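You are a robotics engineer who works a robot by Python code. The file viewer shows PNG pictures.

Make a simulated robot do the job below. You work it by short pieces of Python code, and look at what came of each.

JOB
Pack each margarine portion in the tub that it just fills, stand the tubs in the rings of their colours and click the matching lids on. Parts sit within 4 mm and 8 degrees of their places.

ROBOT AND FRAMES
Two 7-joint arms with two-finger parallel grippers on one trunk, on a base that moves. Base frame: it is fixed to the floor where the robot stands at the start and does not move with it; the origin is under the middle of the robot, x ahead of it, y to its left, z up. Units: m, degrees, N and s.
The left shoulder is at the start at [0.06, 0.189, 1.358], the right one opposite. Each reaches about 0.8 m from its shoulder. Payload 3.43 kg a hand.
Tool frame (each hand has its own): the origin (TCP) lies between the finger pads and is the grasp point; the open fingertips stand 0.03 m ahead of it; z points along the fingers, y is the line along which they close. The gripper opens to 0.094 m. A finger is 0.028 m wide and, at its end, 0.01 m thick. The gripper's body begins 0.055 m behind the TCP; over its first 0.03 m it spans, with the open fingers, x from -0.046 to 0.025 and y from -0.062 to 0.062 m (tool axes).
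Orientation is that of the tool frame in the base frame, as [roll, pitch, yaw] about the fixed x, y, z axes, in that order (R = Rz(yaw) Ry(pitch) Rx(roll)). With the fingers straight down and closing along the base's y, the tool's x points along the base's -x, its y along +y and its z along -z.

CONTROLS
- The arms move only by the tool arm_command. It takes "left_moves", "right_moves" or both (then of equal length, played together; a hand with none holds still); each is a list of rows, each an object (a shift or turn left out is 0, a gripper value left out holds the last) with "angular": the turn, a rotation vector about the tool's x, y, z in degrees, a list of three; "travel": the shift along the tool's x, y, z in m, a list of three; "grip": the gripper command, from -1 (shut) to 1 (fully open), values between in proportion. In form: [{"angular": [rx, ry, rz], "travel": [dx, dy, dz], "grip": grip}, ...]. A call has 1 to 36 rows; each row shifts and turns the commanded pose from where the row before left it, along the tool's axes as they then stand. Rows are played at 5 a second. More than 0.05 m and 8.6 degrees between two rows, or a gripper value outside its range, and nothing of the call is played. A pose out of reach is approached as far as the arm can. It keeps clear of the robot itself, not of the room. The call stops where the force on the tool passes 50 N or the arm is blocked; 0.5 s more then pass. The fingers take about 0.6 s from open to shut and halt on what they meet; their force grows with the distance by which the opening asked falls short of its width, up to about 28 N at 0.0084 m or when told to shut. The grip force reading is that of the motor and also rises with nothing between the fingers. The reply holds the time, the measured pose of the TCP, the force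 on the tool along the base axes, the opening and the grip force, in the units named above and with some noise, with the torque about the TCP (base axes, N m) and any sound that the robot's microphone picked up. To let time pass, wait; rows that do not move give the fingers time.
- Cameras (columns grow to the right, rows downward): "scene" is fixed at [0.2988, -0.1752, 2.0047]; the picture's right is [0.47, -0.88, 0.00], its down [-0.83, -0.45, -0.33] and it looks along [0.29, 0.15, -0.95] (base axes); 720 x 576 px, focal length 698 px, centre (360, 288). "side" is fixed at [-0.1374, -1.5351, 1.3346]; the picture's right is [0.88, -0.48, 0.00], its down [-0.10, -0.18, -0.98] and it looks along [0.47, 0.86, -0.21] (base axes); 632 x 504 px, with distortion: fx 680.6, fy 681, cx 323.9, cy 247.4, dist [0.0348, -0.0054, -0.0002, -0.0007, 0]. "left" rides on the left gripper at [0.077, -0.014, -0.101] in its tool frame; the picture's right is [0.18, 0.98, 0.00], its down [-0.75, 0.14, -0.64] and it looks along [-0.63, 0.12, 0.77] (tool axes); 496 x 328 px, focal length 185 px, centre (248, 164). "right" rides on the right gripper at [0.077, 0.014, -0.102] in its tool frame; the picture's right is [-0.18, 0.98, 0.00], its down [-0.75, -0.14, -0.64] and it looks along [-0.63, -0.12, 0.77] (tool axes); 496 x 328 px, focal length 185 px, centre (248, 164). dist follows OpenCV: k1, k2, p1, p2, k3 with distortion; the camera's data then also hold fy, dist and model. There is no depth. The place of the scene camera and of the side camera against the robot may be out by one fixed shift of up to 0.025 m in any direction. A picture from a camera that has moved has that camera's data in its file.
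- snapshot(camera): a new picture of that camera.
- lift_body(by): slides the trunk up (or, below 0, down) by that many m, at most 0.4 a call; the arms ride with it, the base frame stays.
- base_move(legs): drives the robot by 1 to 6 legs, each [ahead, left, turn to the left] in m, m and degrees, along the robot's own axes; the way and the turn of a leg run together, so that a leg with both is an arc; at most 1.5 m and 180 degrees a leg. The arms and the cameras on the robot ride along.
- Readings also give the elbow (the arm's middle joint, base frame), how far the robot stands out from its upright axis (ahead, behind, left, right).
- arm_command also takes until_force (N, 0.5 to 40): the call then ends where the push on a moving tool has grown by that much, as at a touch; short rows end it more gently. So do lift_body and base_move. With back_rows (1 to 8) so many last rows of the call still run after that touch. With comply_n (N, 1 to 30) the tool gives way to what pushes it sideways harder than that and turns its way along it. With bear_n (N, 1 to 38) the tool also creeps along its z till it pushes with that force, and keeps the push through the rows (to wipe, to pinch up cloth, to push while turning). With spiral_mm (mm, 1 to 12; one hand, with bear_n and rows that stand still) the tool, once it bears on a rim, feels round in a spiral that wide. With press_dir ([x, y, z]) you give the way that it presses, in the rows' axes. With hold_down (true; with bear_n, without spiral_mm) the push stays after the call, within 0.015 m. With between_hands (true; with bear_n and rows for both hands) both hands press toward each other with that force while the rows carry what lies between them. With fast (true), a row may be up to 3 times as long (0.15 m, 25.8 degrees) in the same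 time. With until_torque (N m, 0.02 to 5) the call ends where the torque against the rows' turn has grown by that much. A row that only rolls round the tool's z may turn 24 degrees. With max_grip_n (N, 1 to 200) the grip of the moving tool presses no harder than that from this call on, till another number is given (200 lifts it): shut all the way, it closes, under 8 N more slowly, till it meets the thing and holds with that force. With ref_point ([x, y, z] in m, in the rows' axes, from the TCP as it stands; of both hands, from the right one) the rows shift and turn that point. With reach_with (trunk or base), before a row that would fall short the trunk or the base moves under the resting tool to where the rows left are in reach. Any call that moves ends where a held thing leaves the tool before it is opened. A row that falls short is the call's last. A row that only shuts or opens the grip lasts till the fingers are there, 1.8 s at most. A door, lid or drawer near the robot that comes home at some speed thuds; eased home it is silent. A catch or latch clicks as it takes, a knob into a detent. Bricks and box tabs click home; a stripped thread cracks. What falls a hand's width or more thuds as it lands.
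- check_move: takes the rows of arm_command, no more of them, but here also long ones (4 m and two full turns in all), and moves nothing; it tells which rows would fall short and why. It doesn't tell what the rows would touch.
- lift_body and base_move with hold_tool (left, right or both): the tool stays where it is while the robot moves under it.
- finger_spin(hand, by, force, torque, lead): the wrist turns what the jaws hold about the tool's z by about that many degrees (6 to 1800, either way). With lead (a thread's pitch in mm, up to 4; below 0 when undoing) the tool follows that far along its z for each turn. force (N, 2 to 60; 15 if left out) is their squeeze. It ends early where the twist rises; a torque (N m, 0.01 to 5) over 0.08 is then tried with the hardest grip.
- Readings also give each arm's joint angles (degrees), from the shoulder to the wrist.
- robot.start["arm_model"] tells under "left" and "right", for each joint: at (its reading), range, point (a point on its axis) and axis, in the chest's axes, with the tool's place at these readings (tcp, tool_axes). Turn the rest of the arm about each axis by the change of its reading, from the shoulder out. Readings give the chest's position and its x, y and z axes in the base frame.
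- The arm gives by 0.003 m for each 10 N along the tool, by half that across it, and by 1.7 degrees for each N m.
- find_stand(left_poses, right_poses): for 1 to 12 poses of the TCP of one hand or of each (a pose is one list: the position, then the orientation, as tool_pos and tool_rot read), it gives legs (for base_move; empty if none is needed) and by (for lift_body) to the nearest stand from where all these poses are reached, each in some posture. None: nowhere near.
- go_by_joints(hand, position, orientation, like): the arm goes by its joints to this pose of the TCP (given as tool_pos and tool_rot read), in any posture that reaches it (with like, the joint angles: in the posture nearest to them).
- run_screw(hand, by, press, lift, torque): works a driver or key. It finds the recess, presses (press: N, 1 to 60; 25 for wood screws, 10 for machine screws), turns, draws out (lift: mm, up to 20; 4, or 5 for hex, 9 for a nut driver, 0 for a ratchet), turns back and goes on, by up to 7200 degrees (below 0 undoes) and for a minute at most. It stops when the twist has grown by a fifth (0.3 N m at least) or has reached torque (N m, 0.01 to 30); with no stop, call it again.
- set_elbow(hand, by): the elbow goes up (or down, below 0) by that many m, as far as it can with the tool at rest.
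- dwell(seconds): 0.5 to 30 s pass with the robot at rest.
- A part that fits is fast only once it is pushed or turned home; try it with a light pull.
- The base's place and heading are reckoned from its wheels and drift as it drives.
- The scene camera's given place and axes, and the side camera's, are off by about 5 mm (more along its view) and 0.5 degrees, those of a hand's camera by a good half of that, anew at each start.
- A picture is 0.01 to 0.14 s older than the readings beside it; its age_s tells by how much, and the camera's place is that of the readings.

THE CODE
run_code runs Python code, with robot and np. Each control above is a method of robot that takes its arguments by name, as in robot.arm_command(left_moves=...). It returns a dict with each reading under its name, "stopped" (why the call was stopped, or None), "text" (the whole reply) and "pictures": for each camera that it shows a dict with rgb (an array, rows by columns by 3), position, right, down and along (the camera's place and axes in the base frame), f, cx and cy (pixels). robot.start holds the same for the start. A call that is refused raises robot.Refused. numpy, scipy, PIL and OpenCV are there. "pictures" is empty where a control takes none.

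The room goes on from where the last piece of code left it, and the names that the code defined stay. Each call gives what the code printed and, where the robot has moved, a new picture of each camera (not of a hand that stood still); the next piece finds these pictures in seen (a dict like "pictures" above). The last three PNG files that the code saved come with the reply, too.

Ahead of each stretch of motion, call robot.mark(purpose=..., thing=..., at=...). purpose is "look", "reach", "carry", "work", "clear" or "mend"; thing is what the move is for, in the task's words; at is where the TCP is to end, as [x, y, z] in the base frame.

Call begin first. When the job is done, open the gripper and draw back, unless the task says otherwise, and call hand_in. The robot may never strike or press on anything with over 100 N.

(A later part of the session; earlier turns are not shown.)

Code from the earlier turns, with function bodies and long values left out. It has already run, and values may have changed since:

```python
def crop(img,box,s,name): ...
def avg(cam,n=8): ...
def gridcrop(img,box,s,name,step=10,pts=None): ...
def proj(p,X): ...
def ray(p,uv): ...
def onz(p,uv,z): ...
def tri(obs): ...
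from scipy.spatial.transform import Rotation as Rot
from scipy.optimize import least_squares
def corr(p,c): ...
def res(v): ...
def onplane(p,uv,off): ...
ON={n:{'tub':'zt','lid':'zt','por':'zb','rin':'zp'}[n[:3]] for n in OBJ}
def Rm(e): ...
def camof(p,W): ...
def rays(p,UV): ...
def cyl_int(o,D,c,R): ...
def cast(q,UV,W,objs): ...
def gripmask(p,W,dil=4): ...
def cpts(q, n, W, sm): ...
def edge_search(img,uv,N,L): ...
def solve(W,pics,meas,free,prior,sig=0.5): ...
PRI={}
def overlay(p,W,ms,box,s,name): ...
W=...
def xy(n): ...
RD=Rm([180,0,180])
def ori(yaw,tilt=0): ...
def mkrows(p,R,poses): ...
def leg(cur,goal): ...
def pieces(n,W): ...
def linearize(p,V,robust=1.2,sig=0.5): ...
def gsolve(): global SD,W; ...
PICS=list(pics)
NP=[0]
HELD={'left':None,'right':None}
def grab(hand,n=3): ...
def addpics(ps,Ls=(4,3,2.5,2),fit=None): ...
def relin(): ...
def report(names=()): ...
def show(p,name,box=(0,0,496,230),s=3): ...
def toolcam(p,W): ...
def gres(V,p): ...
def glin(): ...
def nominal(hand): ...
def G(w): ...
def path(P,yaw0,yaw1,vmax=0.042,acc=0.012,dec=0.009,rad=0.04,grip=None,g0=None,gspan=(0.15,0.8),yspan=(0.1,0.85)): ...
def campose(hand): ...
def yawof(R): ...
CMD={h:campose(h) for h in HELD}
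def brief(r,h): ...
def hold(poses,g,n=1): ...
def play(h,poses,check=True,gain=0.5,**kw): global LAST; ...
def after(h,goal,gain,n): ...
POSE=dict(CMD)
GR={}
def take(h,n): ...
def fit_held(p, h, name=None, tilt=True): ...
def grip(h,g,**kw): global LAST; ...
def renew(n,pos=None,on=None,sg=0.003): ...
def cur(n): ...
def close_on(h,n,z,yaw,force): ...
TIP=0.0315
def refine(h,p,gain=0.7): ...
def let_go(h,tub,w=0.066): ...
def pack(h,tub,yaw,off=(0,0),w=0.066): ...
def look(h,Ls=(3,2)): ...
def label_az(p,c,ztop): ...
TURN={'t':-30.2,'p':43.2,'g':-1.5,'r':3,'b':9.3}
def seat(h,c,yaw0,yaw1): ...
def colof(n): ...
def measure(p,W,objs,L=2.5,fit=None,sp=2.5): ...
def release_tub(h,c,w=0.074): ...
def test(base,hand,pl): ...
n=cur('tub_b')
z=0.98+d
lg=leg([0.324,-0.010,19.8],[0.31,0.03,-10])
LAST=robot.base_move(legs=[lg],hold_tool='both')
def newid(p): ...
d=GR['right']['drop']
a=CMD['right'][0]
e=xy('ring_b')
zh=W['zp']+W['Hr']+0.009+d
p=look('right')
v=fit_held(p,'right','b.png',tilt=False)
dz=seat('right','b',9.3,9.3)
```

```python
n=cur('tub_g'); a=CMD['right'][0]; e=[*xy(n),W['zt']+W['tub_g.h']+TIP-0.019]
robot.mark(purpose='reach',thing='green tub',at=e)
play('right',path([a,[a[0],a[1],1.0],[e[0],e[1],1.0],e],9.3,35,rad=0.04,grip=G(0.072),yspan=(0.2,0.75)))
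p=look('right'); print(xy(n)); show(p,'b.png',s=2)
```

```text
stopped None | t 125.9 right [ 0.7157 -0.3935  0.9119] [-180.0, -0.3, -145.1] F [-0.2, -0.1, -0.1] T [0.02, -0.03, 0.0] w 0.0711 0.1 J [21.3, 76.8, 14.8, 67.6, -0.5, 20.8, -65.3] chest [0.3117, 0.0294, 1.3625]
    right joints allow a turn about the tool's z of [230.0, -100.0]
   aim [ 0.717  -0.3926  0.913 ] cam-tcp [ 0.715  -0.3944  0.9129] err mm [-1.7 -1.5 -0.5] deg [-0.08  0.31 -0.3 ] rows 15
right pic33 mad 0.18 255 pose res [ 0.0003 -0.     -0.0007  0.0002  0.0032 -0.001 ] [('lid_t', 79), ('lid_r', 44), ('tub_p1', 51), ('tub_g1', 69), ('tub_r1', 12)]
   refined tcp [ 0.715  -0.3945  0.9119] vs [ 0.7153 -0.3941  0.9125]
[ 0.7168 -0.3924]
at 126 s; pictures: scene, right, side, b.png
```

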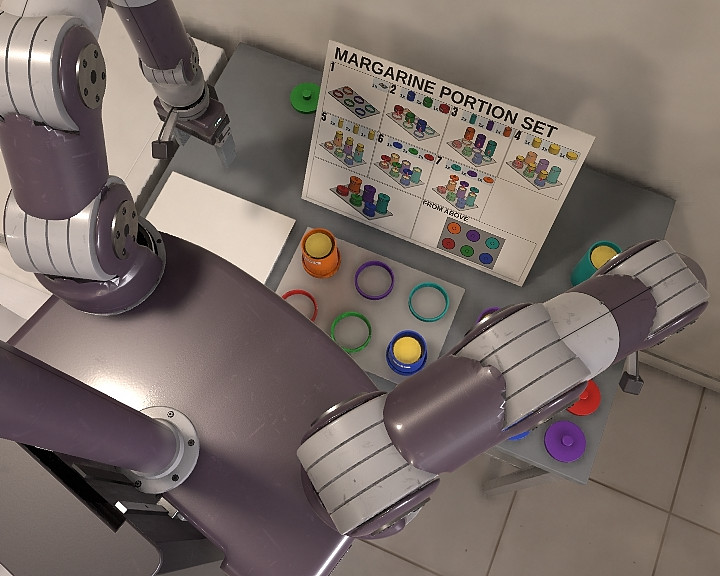

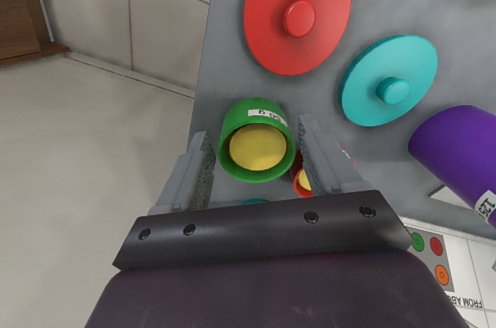

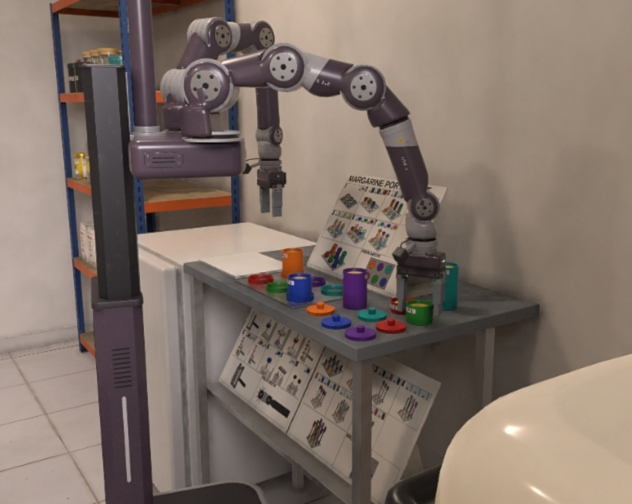

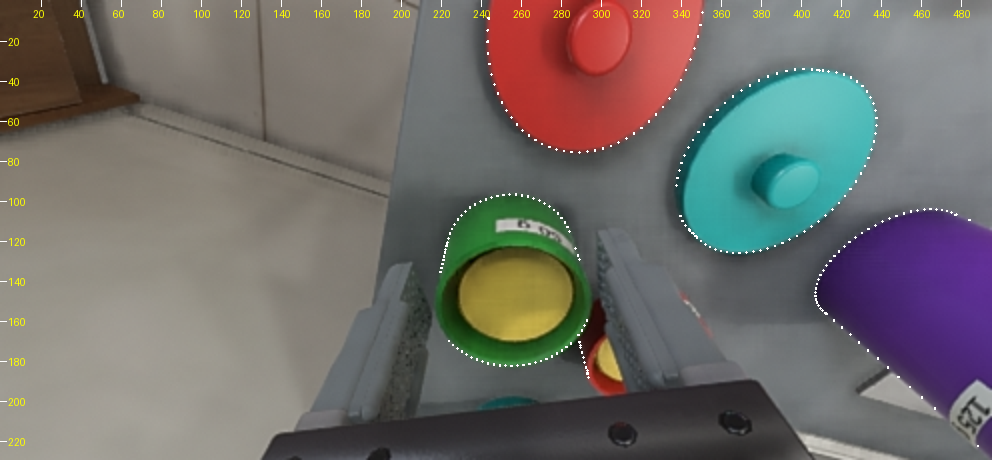

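```python
NAME={'r':'red','g':'green','b':'blue','o':'orange','p':'purple','t':'teal'}
def move_tub(c,yaw,depth,zclear,via=(),rad=0.04):
    h='right'; close_on(h,cur('tub_'+c),W['zt']+W['tub_%s.h'%c]+TIP-depth,yaw,18)
    d=GR[h]['drop']; a=CMD[h][0]; e=xy('ring_'+c); zh=W['zp']+W['Hr']+0.009+d; z=zclear+d; y1=yaw+TURN[c]
    robot.mark(purpose='carry',thing='%s tub into the %s ring'%(NAME[c],NAME[c]),at=[*e,W['zp']+d])
    play(h,path([a,[a[0],a[1],z]]+[[*v,z] for v in via]+[[*e,z],[*e,zh]],yaw,y1,rad=rad,yspan=(0.2,0.8)))
    p=look(h); print(xy('ring_'+c)); v=fit_held(p,h,'b.png',tilt=False)
    assert np.linalg.norm(v[:2])<0.0025
    dz=seat(h,c,y1,y1)
    if dz<0.0035: release_tub(h,c)
move_tub('g',35,0.019,0.965)
```

```text
stopped None | t 127.0 right [ 0.7157 -0.392   0.913 ] [179.8, 0.0, -145.2] F [0.6, 0.1, -0.3] T [0.0, 0.02, -0.03] w 0.0572 15.5 J [21.1, 76.6, 14.9, 67.8, 0.0, 20.8, -65.7] chest [0.3118, 0.0293, 1.3625]
    right joints allow a turn about the tool's z of [230.0, -100.0]
   aim [ 0.7168 -0.3924  0.9133] cam-tcp [ 0.7164 -0.3917  0.9128] err mm [-0.7  0.5 -0.4] deg [ 0.08  0.21 -0.14] rows 2
holding tub_g1 {'n': 'tub_g1', 'drop': np.float64(0.05319099882844669)}
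stopped None | t 131.5 right [ 0.5505 -0.0224  0.9365] [-179.9, 0.0, -146.6] F [0.2, 0.4, -0.7] T [0.02, -0.02, 0.02] w 0.0571 15.3 J [-43.7, 54.5, 38.6, 100.5, 0.3, -13.6, 0.3] chest [0.3115, 0.0319, 1.3639]
    right joints allow a turn about the tool's z of [170.0, -170.0]
   aim [ 0.55   -0.023   0.9373] cam-tcp [ 0.5512 -0.0216  0.937 ] err mm [ 0.9  1.1 -0.5] deg [-0.   -0.01 -0.15] rows 18
right pic34 mad 0.3 400 pose res [ 0.0001 -0.0002  0.0004 -0.0025  0.0008  0.0015] [('ring_b', 52), ('ring_g', 22), ('ring_r', 70), ('ring_t', 89), ('ring_p', 12), ('ring_o', 6), ('lid_o', 33), ('tub_t1', 11), ('tub_p1', 51), ('tub_b2', 54)]
   refined tcp [ 0.5511 -0.022   0.9372] vs [ 0.5509 -0.0219  0.9368]
[ 0.5501 -0.0229]
held: bottom offset mm [-0.1 -0.3 52.6] expected drop 53.2 lean [0. 0.] n 62 mad 0.22
stopped stopped in row 6 (right hand): the force on the tool changed by as much as was asked; the commanded pose now lies on the row's line, as far along as the tool got | t 133.4 right [ 0.5491 -0.0229  0.9175] [-179.9, 0.0, -146.6] F [0.1, -0.9, -0.5] T [-0.06, -0.03, 0.01] w 0.0571 16.3 J [-43.7, 58.3, 38.9, 97.2, 0.5, -14.4, 0.2] chest [0.3116, 0.0319, 1.3639]
    right joints allow a turn about the tool's z of [170.0, -170.0]
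    stopped in row 6 (right hand) the force on the tool changed by as much as was asked; the commanded pose now lies on the row's line, as far along as the tool got
   aim [ 0.5499 -0.0228  0.9149] cam-tcp [ 0.5503 -0.0227  0.9186] err mm [-0.1  0.   3.2] deg [-0.16 -0.06 -0.21] rows 6
height over seat 0.0012205591880051214
stopped None | t 134.1 right [ 0.5492 -0.0215  0.9178] [-179.9, -0.1, -146.6] F [0.3, 0.3, 0.4] T [0.01, -0.01, 0.01] w 0.074 0.0 J [-43.8, 58.3, 38.9, 97.2, 0.5, -14.4, 0.3] chest [0.3115, 0.0319, 1.3639]
    left_mean force [-0.1, -0.01, -0.08]
    right_mean force [-0.31, 0.29, -0.01]
    right joints allow a turn about the tool's z of [170.0, -170.0]
   aim [ 0.5498 -0.0228  0.9182] cam-tcp [ 0.5497 -0.0225  0.9182] err mm [-0.3  0.6 -0.1] deg [-0.04  0.05  0.01] rows 1
right pic35 mad 0.3 352 pose res [-0.0002 -0.0001 -0.0007 -0.0009  0.0008  0.0018] [('ring_b', 48), ('ring_g', 48), ('ring_r', 43), ('ring_t', 59), ('ring_p', 23), ('lid_o', 26), ('tub_p1', 26), ('tub_b2', 44), ('tub_g2', 35)]
   refined tcp [ 0.5493 -0.0225  0.9175] vs [ 0.5495 -0.0221  0.9181]
tub off ring mm [0.9 0.7]
at 134 s; pictures: scene, right, side, b.png, a.png
```

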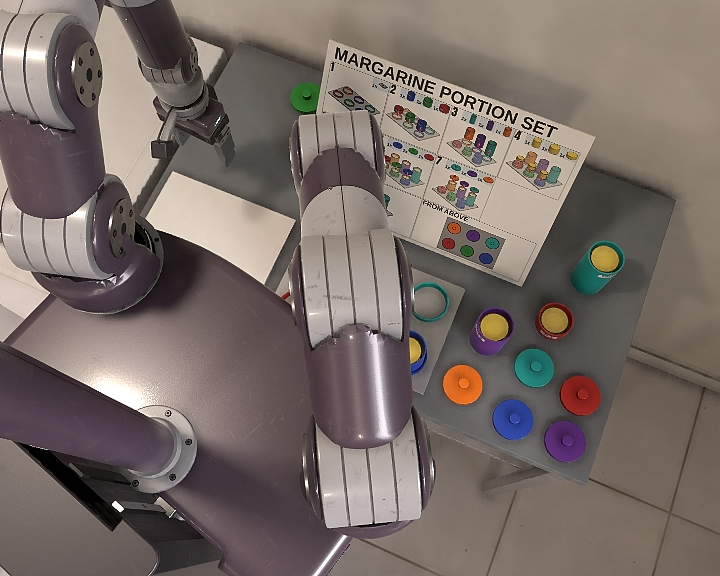

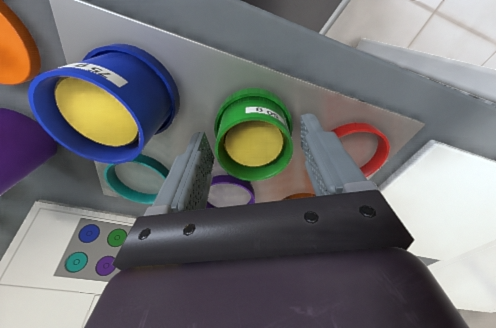

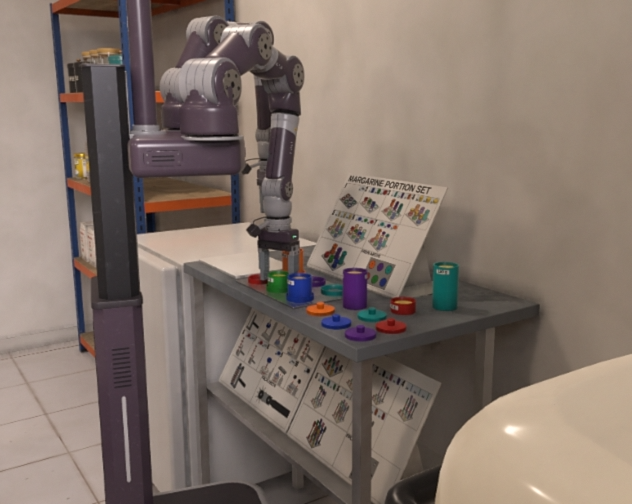

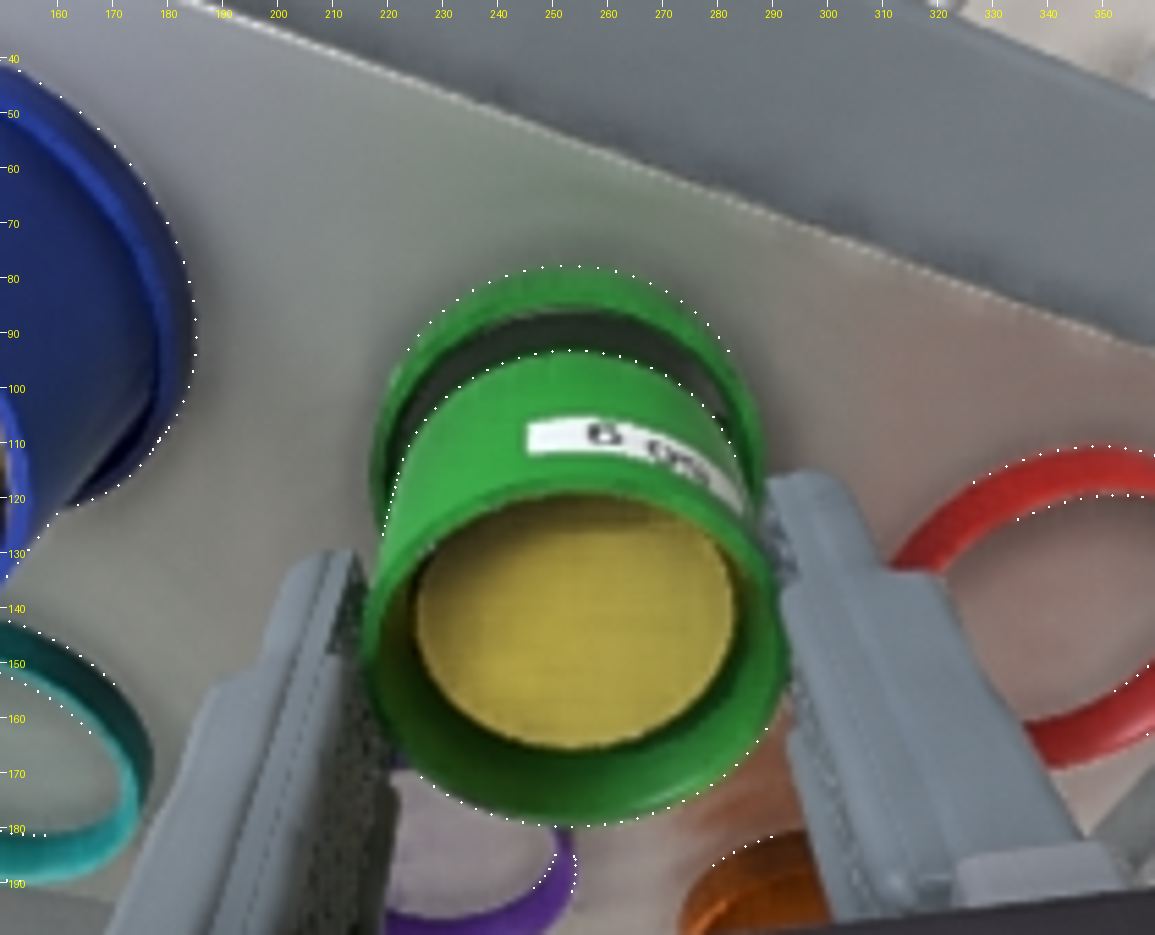

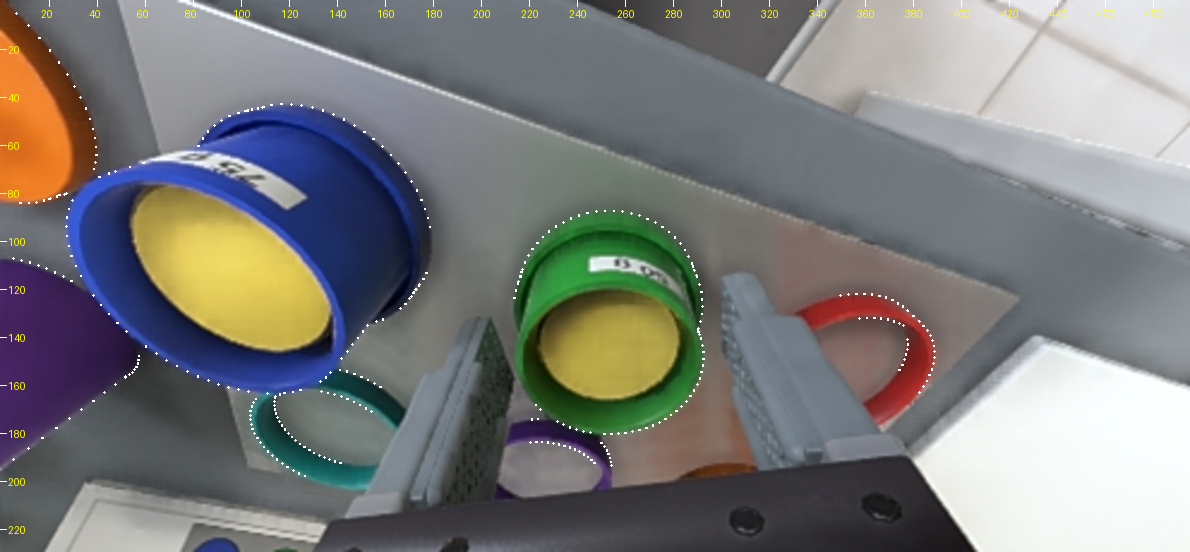

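```python
def reach_tub(c,y0,y1,depth,z,via=()):
    n=cur('tub_'+c); a=CMD['right'][0]; e=[*xy(n),W['zt']+W['tub_%s.h'%c]+TIP-depth]
    robot.mark(purpose='reach',thing=NAME[c]+' tub',at=e)
    play('right',path([a,[a[0],a[1],z]]+[[*v,z] for v in via]+[[e[0],e[1],z],e],y0,y1,rad=0.035,yspan=(0.2,0.75)))
    p=look('right'); print(xy(n)); assert LAST['stopped'] is None and np.linalg.norm(POSE['right'][0]-e)<0.005
reach_tub('r',33.5,5,0.011,1.0)
move_tub('r',5,0.011,0.965)
```

```text
stopped None | t 138.5 right [ 0.7291 -0.3151  0.9051] [179.8, 0.0, -174.6] F [0.6, 0.9, 0.5] T [0.01, 0.01, 0.01] w 0.074 0.1 J [11.4, 68.7, 28.8, 64.5, 0.8, 18.0, -27.2] chest [0.3118, 0.0298, 1.355]
    right joints allow a turn about the tool's z of [200.0, -140.0]
   aim [ 0.7274 -0.3149  0.9066] cam-tcp [ 0.7283 -0.3148  0.9045] err mm [ 1.2 -0.1 -1.8] deg [0.17 0.   0.47] rows 16
right pic36 mad 0.14 204 pose res [ 0.0003 -0.0007  0.0011 -0.0007 -0.0012 -0.001 ] [('lid_t', 33), ('lid_r', 37), ('tub_t1', 26), ('tub_p1', 29), ('tub_r1', 79)]
   refined tcp [ 0.7287 -0.3157  0.9057] vs [ 0.7286 -0.3149  0.9047]
[ 0.7274 -0.3147]
stopped None | t 139.7 right [ 0.726  -0.313   0.9059] [179.9, -0.2, -175.1] F [0.1, -0.2, 0.0] T [0.0, -0.04, 0.02] w 0.0572 16.6 J [11.2, 68.5, 29.0, 64.8, 0.4, 17.8, -26.1] chest [0.3118, 0.0297, 1.355]
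    right joints allow a turn about the tool's z of [190.0, -140.0]
   aim [ 0.7274 -0.3147  0.9064] cam-tcp [ 0.7271 -0.3137  0.9053] err mm [-0.7  1.3 -0.8] deg [ 0.12  0.18 -0.02] rows 2
holding tub_r1 {'n': 'tub_r1', 'drop': np.float64(0.046001918577811995)}
stopped None | t 144.0 right [0.5411 0.0769 0.9302] [179.8, 0.1, -172.3] F [0.2, 0.0, -0.4] T [0.0, 0.02, 0.01] w 0.0572 16.0 J [-59.5, 50.9, 44.6, 84.0, 20.4, 0.2, 21.7] chest [0.31, 0.0325, 1.3557]
    right joints allow a turn about the tool's z of [290.0, -360.0]
   aim [0.5411 0.0766 0.9301] cam-tcp [0.5414 0.0764 0.9297] err mm [ 0.2  0.1 -0.2] deg [ 0.12  0.01 -0.17] rows 18
right pic37 mad 0.23 306 pose res [-0.0001  0.0002 -0.0006 -0.0018 -0.0011  0.0004] [('ring_b', 47), ('ring_g', 29), ('ring_r', 24), ('ring_t', 61), ('ring_o', 26), ('tub_t1', 22), ('tub_p1', 28), ('tub_b2', 32), ('tub_g2', 37)]
   refined tcp [0.5414 0.0765 0.9292] vs [0.5413 0.0766 0.9299]
[0.5411 0.0765]
held: bottom offset mm [ 6.9  0.1 40.3] expected drop 46.0 lean [0. 0.] n 46 mad 1.3
Traceback (most recent call last):
  File "code38", line 8, in <module>
    move_tub('r',5,0.011,0.965)
    ~~~~~~~~^^^^^^^^^^^^^^^^^^^
  File "code37", line 9, in move_tub
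    assert np.linalg.norm(v[:2])<0.0025
           ^^^^^^^^^^^^^^^^^^^^^^^^^^^^
AssertionError
at 144 s; pictures: scene, right, side, b.png
```

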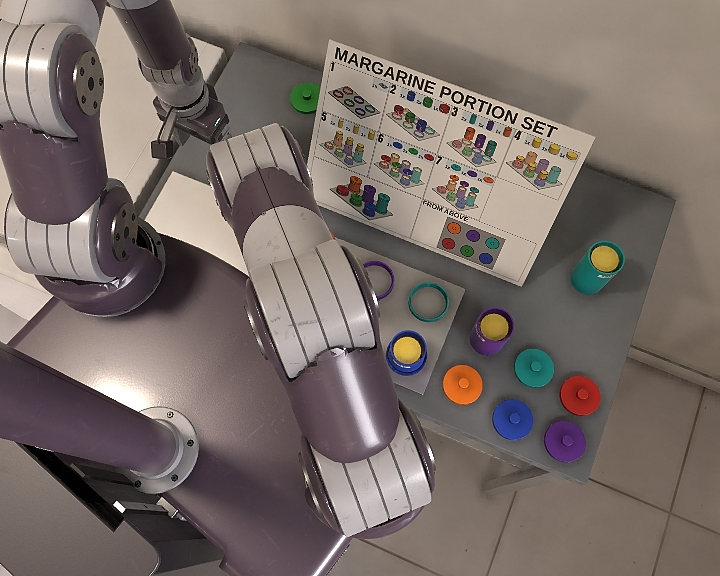

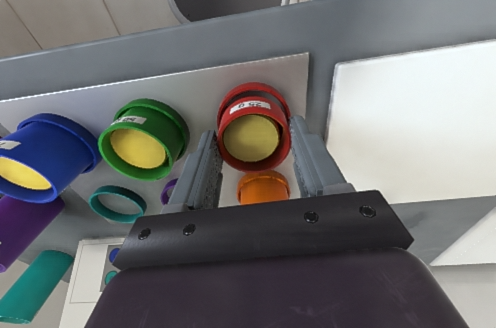

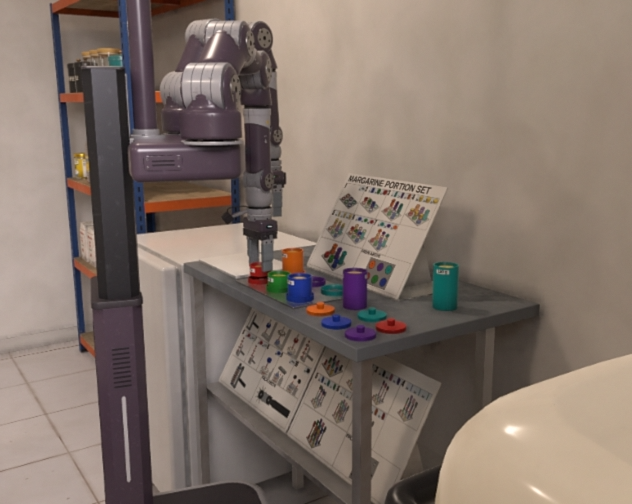

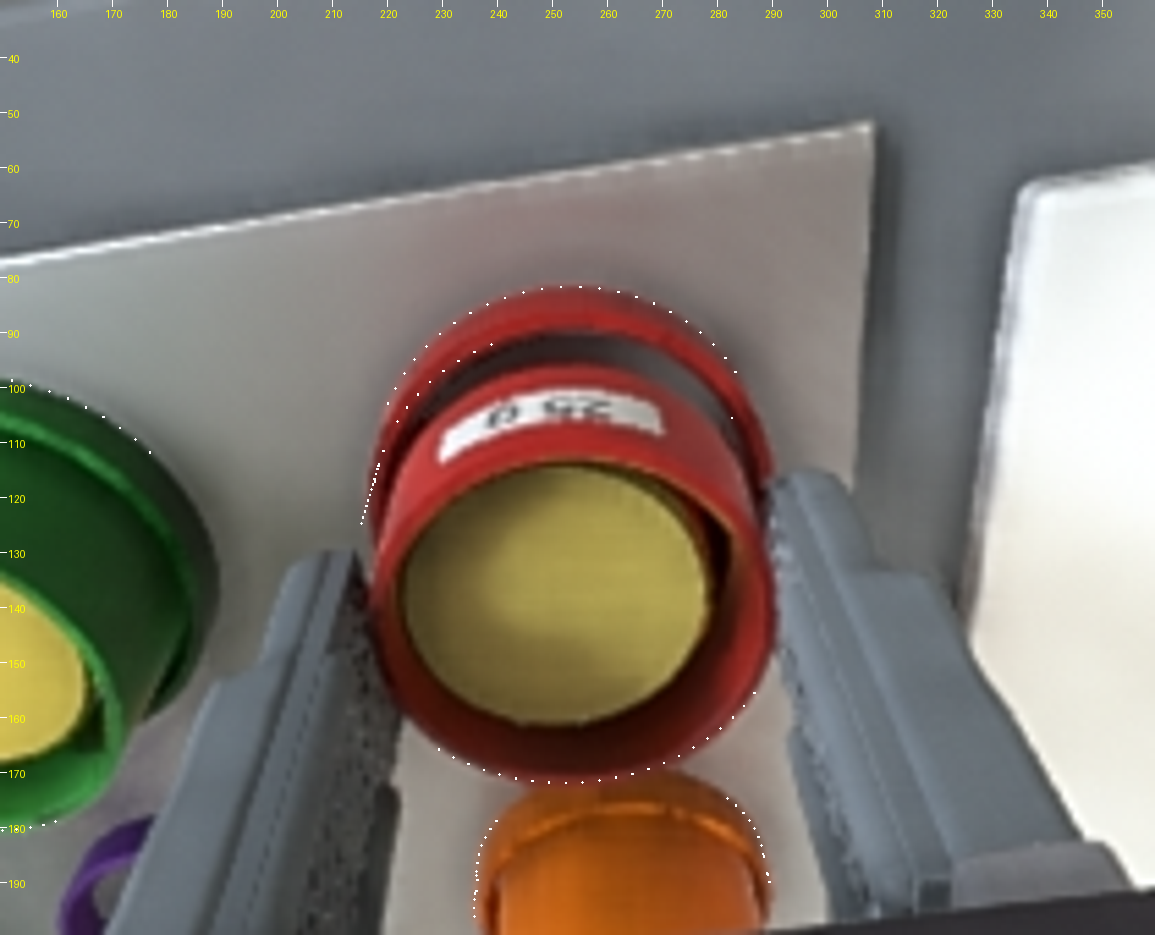

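```python
def fit_held(p,h,name=None,tilt=True,Ls=(2.2,1.8,1.6)):
    n=GR[h]['n'][:5]+'H'; ON[n]='zH'; t=toolcam(dict(nominal(h),rgb=p['rgb']),W); m=gripmask(dict(p,held=None),W,dil=1)
    v=np.array([0,0,GR[h]['drop'],0,0.]); v0=v.copy(); sg=np.array([.004,.002,.0012,.1 if tilt else 1e-4,.03 if tilt else 1e-4])
    V=dict(W); V.update({n+'.x':0,n+'.y':0,'zH':0,'bias.x':W['bias.'+h]}); V.update({'x.%d'%j:0 for j in range(6)})
    def cam(v):
        A=Rot.from_rotvec([v[4],v[3],0]).as_matrix()@RD; q=dict(t,name='x',id='none',fr=None,mask=m); q['position']=A.T@(t['position']-v[:3])
        for k in['right','down','along']: q[k]=A.T@t[k]
        return q
    for L in Ls:
        ms=measure(cam(v),V,[n],L,sp=1.5); _,sm,e,N=ms[0]
        def f(v): q=cam(v); return np.r_[(((proj(q,cpts(q,n,V,sm)[0])-e)*N).sum(1)+V['bias.x'])/.5,(v-v0)/sg]
        s=least_squares(f,v,loss='soft_l1',x_scale=sg); v=s.x
    print('held: bottom offset mm',(v[:3]*1000).round(1),'expected drop',round(GR[h]['drop']*1000,1),'lean',np.degrees(v[3:]).round(1),'n',len(sm),'mad',np.median(abs(s.fun)).round(2))
    if name:
        q=cam(v); pts=list(proj(q,cpts(q,n,V,sm)[0]))
        if p.get('ms'): qq=camof(p,W); pts+=list(np.vstack([proj(qq,cpts(qq,a,W,b)[0]) for a,b,_,_ in p['ms']]))
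        gridcrop(p['rgb'],(150,50,360,200),4.5,name,pts=pts)
    GR[h]['v']=v; return v
v=fit_held(p,'right','b.png',tilt=False); assert np.linalg.norm(v[:2])<0.002
GR['right']['v'][1]-=0.0003
dz=seat('right','r',8,8)
if dz<0.0035: release_tub('right','r')
```

```text
held: bottom offset mm [-2.4  0.8 49.9] expected drop 46.0 lean [ 0. -0.] n 76 mad 0.52
Traceback (most recent call last):
  File "code39", line 20, in <module>
    v=fit_held(p,'right','b.png',tilt=False); assert np.linalg.norm(v[:2])<0.002
                                                     ^^^^^^^^^^^^^^^^^^^^^^^^^^^
AssertionError
at 144 s; pictures: b.png
```

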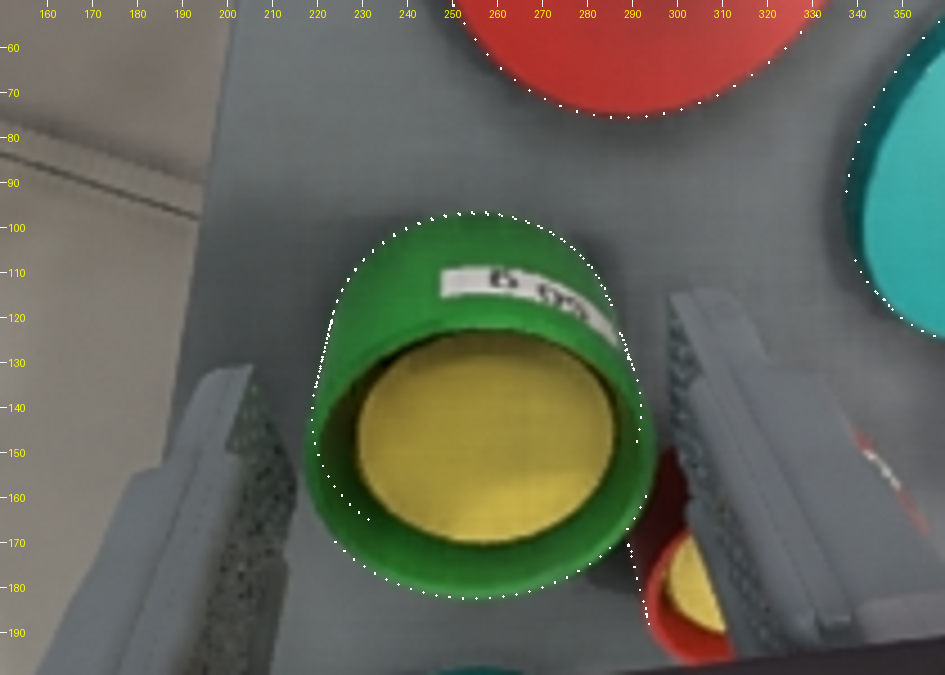

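```python
v=fit_held(PICS[-1],'right','b.png',tilt=False); assert np.linalg.norm(v[:2])<0.002
GR['right']['v'][1]-=0.0003
dz=seat('right','r',8,8)
if dz<0.0035: release_tub('right','r')
```

```text
held: bottom offset mm [ 0.2 -0.3 47. ] expected drop 46.0 lean [ 0. -0.] n 60 mad 0.29
stopped stopped in row 6 (right hand): the force on the tool changed by as much as was asked; the commanded pose now lies on the row's line, as far along as the tool got | t 146.0 right [0.5426 0.0768 0.9107] [179.8, 0.1, -172.3] F [0.1, -0.2, -0.2] T [-0.03, 0.04, -0.01] w 0.0572 16.5 J [-59.6, 54.5, 45.3, 79.9, 20.4, 0.3, 21.7] chest [0.31, 0.0325, 1.3557]
    right joints allow a turn about the tool's z of [290.0, -360.0]
    stopped in row 6 (right hand) the force on the tool changed by as much as was asked; the commanded pose now lies on the row's line, as far along as the tool got
   aim [0.5413 0.0771 0.9079] cam-tcp [0.5418 0.0768 0.9108] err mm [ 0.9 -0.3  2.8] deg [ 0.05  0.07 -0.2 ] rows 6
height over seat 0.0008192449205571828
stopped None | t 146.5 right [0.5406 0.0786 0.9111] [179.8, 0.0, -172.3] F [-0.4, -0.5, -0.1] T [-0.04, 0.01, 0.02] w 0.0742 0.1 J [-59.7, 54.4, 45.3, 79.9, 20.5, 0.3, 21.7] chest [0.3101, 0.0328, 1.3557]
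    left_mean force [-0.28, -0.03, 0.3]
    right_mean force [-0.05, -0.19, -0.35]
    right joints allow a turn about the tool's z of [290.0, -360.0]
   aim [0.5421 0.0768 0.9107] cam-tcp [0.5412 0.0769 0.911 ] err mm [-1.1  0.8  0.3] deg [-0.05  0.05 -0.  ] rows 1
right pic38 mad 0.2 317 pose res [-0.0001  0.0006 -0.0006  0.0005 -0.0021  0.0011] [('ring_b', 35), ('ring_g', 28), ('ring_r', 44), ('ring_t', 53), ('ring_o', 26), ('tub_t1', 21), ('tub_p1', 23), ('tub_b2', 23), ('tub_g2', 33), ('tub_r2', 31)]
   refined tcp [0.5413 0.0777 0.9106] vs [0.541  0.0776 0.911 ]
tub off ring mm [-0.   0.9]
at 147 s; pictures: scene, right, side, b.png, a.png
```

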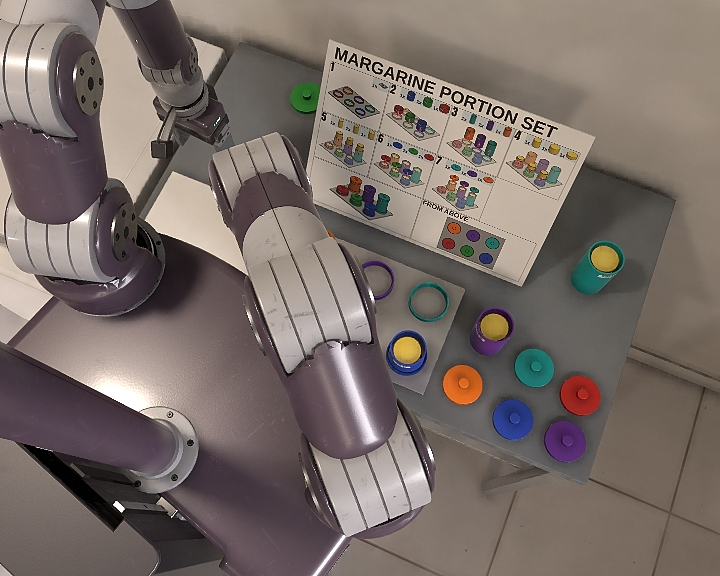

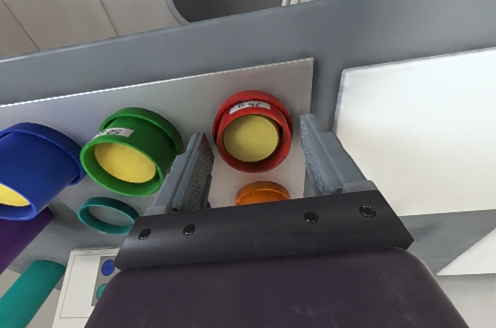

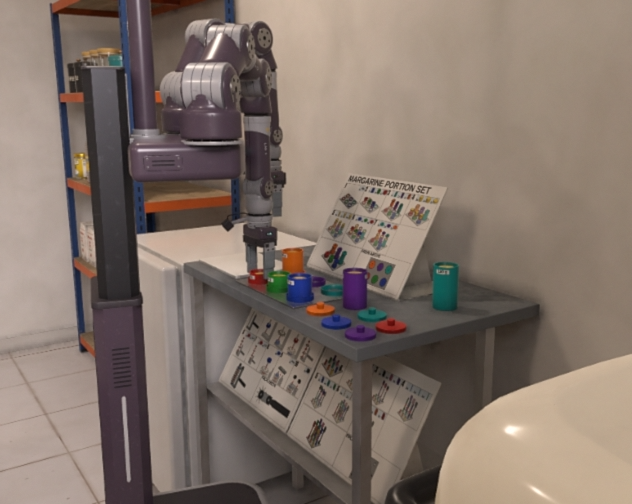

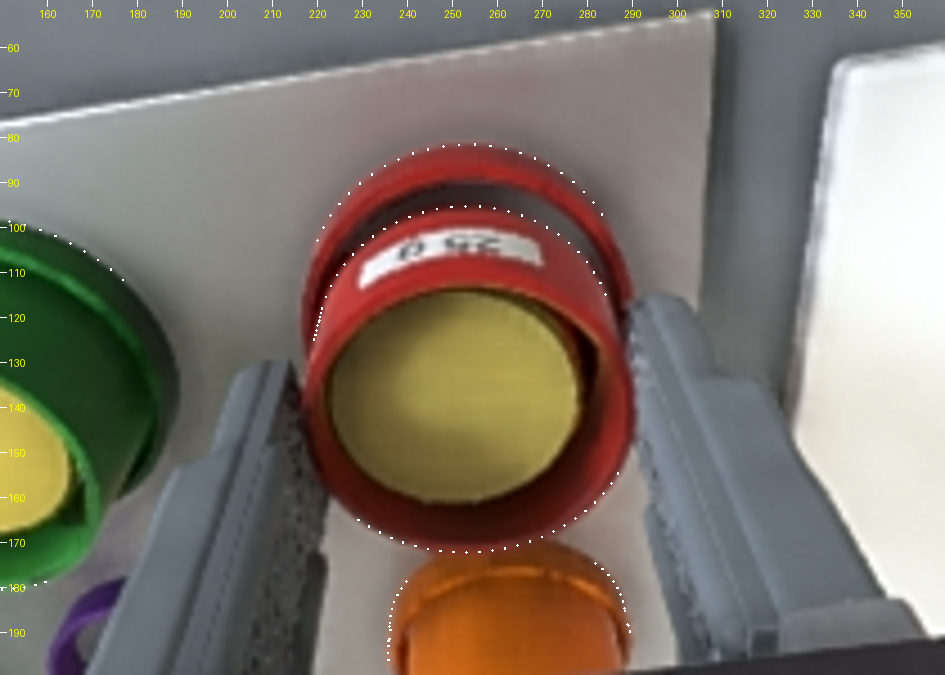

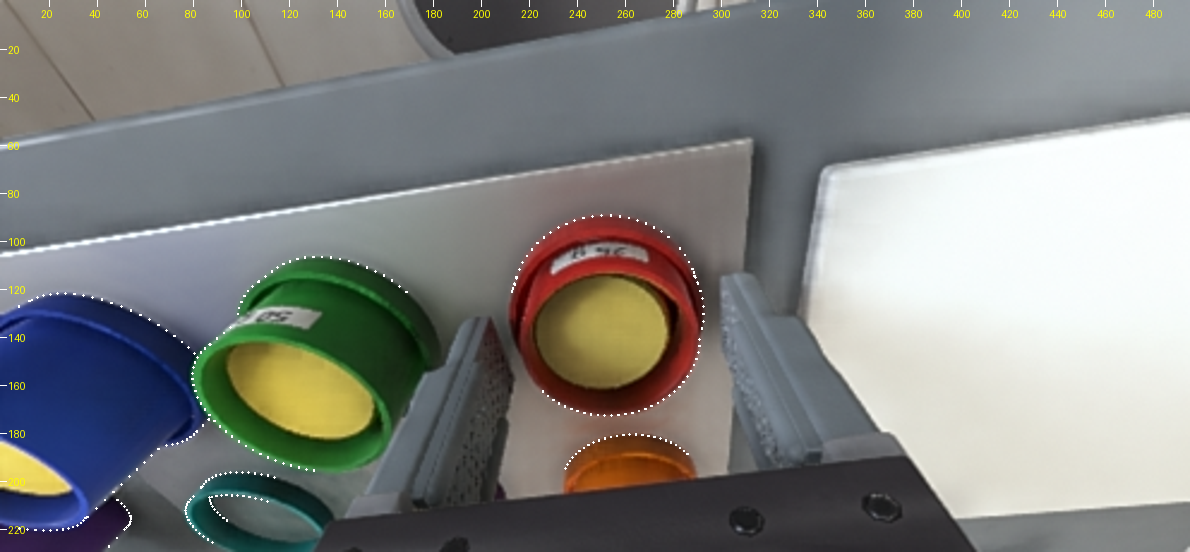

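```python
reach_tub('p',8,-22,0.028,1.003)
move_tub('p',-22,0.028,0.90,rad=0.025)
```

```text
stopped None | t 150.0 right [ 0.6522 -0.2286  0.9514] [179.8, 0.1, 158.4] F [-0.2, 0.0, -0.8] T [0.02, -0.02, -0.01] w 0.0742 0.0 J [1.7, 44.9, 47.2, 84.7, 1.8, 3.2, 8.5] chest [0.3105, 0.0299, 1.3517]
    right joints allow a turn about the tool's z of [320.0, -340.0]
   aim [ 0.6503 -0.2282  0.9502] cam-tcp [ 0.6521 -0.2286  0.9521] err mm [ 1.8 -0.4  1.7] deg [ 0.11 -0.03  0.39] rows 15
right pic39 mad 0.19 518 pose res [-0.      0.0003 -0.0006 -0.0014  0.0012 -0.0003] [('ring_t', 127), ('ring_p', 5), ('lid_o', 48), ('lid_b', 78), ('lid_p', 82), ('lid_t', 36), ('lid_r', 53), ('tub_p1', 89)]
   refined tcp [ 0.652  -0.2285  0.9514] vs [ 0.6522 -0.2286  0.9518]
[ 0.6503 -0.2282]
stopped None | t 151.1 right [ 0.6508 -0.2276  0.95  ] [-179.9, 0.0, 158.3] F [0.6, 1.0, 0.1] T [0.01, -0.01, -0.02] w 0.0567 16.8 J [1.4, 45.1, 47.2, 84.6, -2.2, 3.0, 12.8] chest [0.3109, 0.0299, 1.3519]
    right joints allow a turn about the tool's z of [320.0, -340.0]
   aim [ 0.6503 -0.2282  0.9502] cam-tcp [ 0.6507 -0.2278  0.9491] err mm [ 0.5  0.5 -0.7] deg [-0.13  0.1   0.29] rows 2
holding tub_p1 {'n': 'tub_p1', 'drop': np.float64(0.08975245271454058)}
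Traceback (most recent call last):
  File "code41", line 3, in <module>
    move_tub('p',-22,0.028,0.90,rad=0.025)
    ~~~~~~~~^^^^^^^^^^^^^^^^^^^^^^^^^^^^^^
  File "code37", line 7, in move_tub
    play(h,path([a,[a[0],a[1],z]]+[[*v,z] for v in via]+[[*e,z],[*e,zh]],yaw,y1,rad=rad,yspan=(0.2,0.8)))
    ~~~~^^^^^^^^^^^^^^^^^^^^^^^^^^^^^^^^^^^^^^^^^^^^^^^^^^^^^^^^^^^^^^^^^^^^^^^^^^^^^^^^^^^^^^^^^^^^^^^^^
  File "code15", line 9, in play
    LAST=robot.arm_command(**{h+'_moves':rows},**kw); brief(LAST,h); after(h,poses[-1],gain,len(rows))
Refused: row 5 steps farther than a row can; nothing moved
at 151 s; pictures: scene, right, side
```

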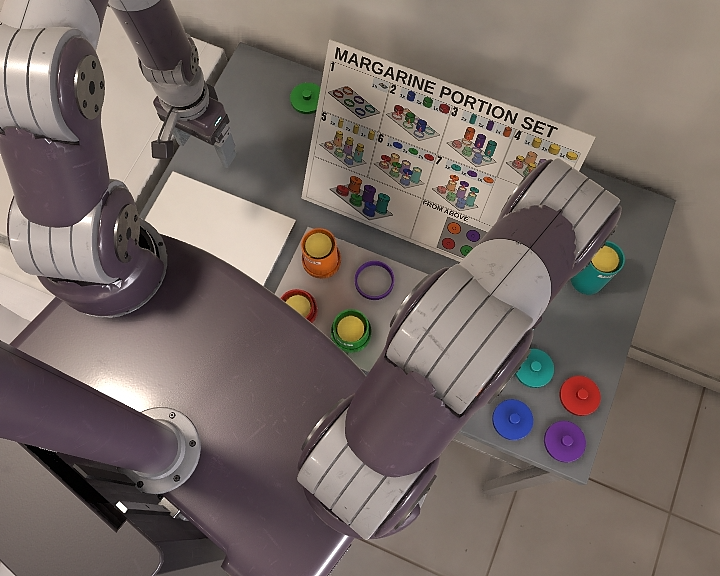

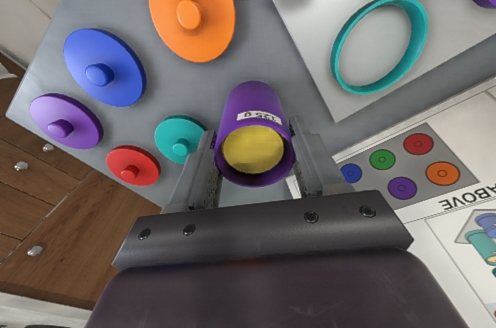

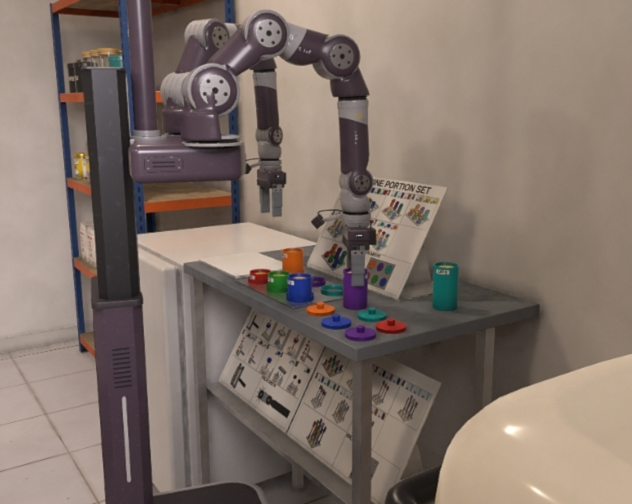

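```python
def carry_tub(c,yaw,zclear,via=(),rad=0.04,yspan=(0.05,0.95)):
    h='right'
    d=GR[h]['drop']; a=CMD[h][0]; e=xy('ring_'+c); zh=W['zp']+W['Hr']+0.009+d; z=zclear+d; y1=yaw+TURN[c]
    robot.mark(purpose='carry',thing='%s tub into the %s ring'%(NAME[c],NAME[c]),at=[*e,W['zp']+d])
    play(h,path([a,[a[0],a[1],z]]+[[*v,z] for v in via]+[[*e,z],[*e,zh]],yaw,y1,rad=rad,yspan=yspan))
    p=look(h); print(xy('ring_'+c)); v=fit_held(p,h,'b.png',tilt=False)
    assert np.linalg.norm(v[:2])<0.0025
    dz=seat(h,c,y1,y1)
    if dz<0.0035: release_tub(h,c)
carry_tub('p',-22,0.90,rad=0.025)
```

```text
stopped None | t 154.0 right [ 0.6502 -0.0134  0.973 ] [179.9, 0.0, -158.9] F [-0.2, 0.3, -1.4] T [0.01, 0.01, -0.02] w 0.0566 16.0 J [-35.6, 43.7, 43.1, 84.3, 0.5, 8.7, 4.3] chest [0.3112, 0.0309, 1.3526]
    right joints allow a turn about the tool's z of [160.0, -180.0]
   aim [ 0.6494 -0.0142  0.9742] cam-tcp [ 0.6495 -0.0124  0.9747] err mm [ 0.3  1.4 -0.1] deg [ 0.2   0.05 -0.  ] rows 13
right pic40 mad 0.25 362 pose res [ 0.0008 -0.0005 -0.0012 -0.0029  0.0005 -0.0003] [('ring_b', 22), ('ring_g', 22), ('ring_r', 24), ('ring_t', 150), ('ring_p', 17), ('ring_o', 34), ('tub_t1', 39), ('tub_o2', 30), ('tub_b2', 10), ('tub_r2', 14)]
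   refined tcp [ 0.6502 -0.0132  0.9733] vs [ 0.6498 -0.0128  0.974 ]
[ 0.6494 -0.0141]
held: bottom offset mm [ 0.7 -0.2 89.3] expected drop 89.8 lean [0. 0.] n 60 mad 0.47
stopped stopped in row 6 (right hand): the force on the tool changed by as much as was asked; the commanded pose now lies on the row's line, as far along as the tool got | t 155.9 right [ 0.6494 -0.0128  0.9534] [180.0, 0.0, -158.9] F [-0.4, -0.6, 0.0] T [-0.04, -0.06, -0.03] w 0.0566 15.9 J [-35.6, 47.4, 43.3, 81.6, 0.4, 7.6, 4.5] chest [0.3111, 0.0311, 1.3526]
    right joints allow a turn about the tool's z of [160.0, -340.0]
    stopped in row 6 (right hand) the force on the tool changed by as much as was asked; the commanded pose now lies on the row's line, as far along as the tool got
   aim [ 0.65   -0.0137  0.9519] cam-tcp [ 0.6502 -0.0127  0.9542] err mm [-0.1  0.9  2. ] deg [-0.03  0.07 -0.13] rows 6
height over seat 7.636132617339086e-07
stopped None | t 156.6 right [ 0.6506 -0.0145  0.9537] [180.0, 0.0, -158.8] F [-0.7, -0.3, 0.2] T [0.0, 0.01, -0.02] w 0.0739 0.3 J [-35.5, 47.4, 43.3, 81.7, 0.3, 7.6, 4.4] chest [0.311, 0.031, 1.3526]
    left_mean force [-0.12, -0.11, 0.0]
    right_mean force [-0.16, -0.14, -0.47]
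    right joints allow a turn about the tool's z of [160.0, -340.0]
   aim [ 0.6499 -0.0128  0.9539] cam-tcp [ 0.6507 -0.0149  0.9547] err mm [ 0.8 -2.   0.4] deg [ 0.03 -0.08 -0.04] rows 1
right pic41 mad 0.24 421 pose res [-0.0007  0.0001 -0.0002  0.0002  0.0009  0.0031] [('ring_b', 23), ('ring_g', 21), ('ring_r', 24), ('ring_t', 152), ('ring_p', 47), ('ring_o', 31), ('tub_t1', 31), ('tub_o2', 25), ('tub_b2', 11), ('tub_g2', 4), ('tub_r2', 15), ('tub_p2', 37)]
   refined tcp [ 0.6499 -0.0145  0.9544] vs [ 0.6507 -0.0148  0.9543]
tub off ring mm [0.4 0.3]
at 157 s; pictures: scene, right, side, b.png, a.png
```

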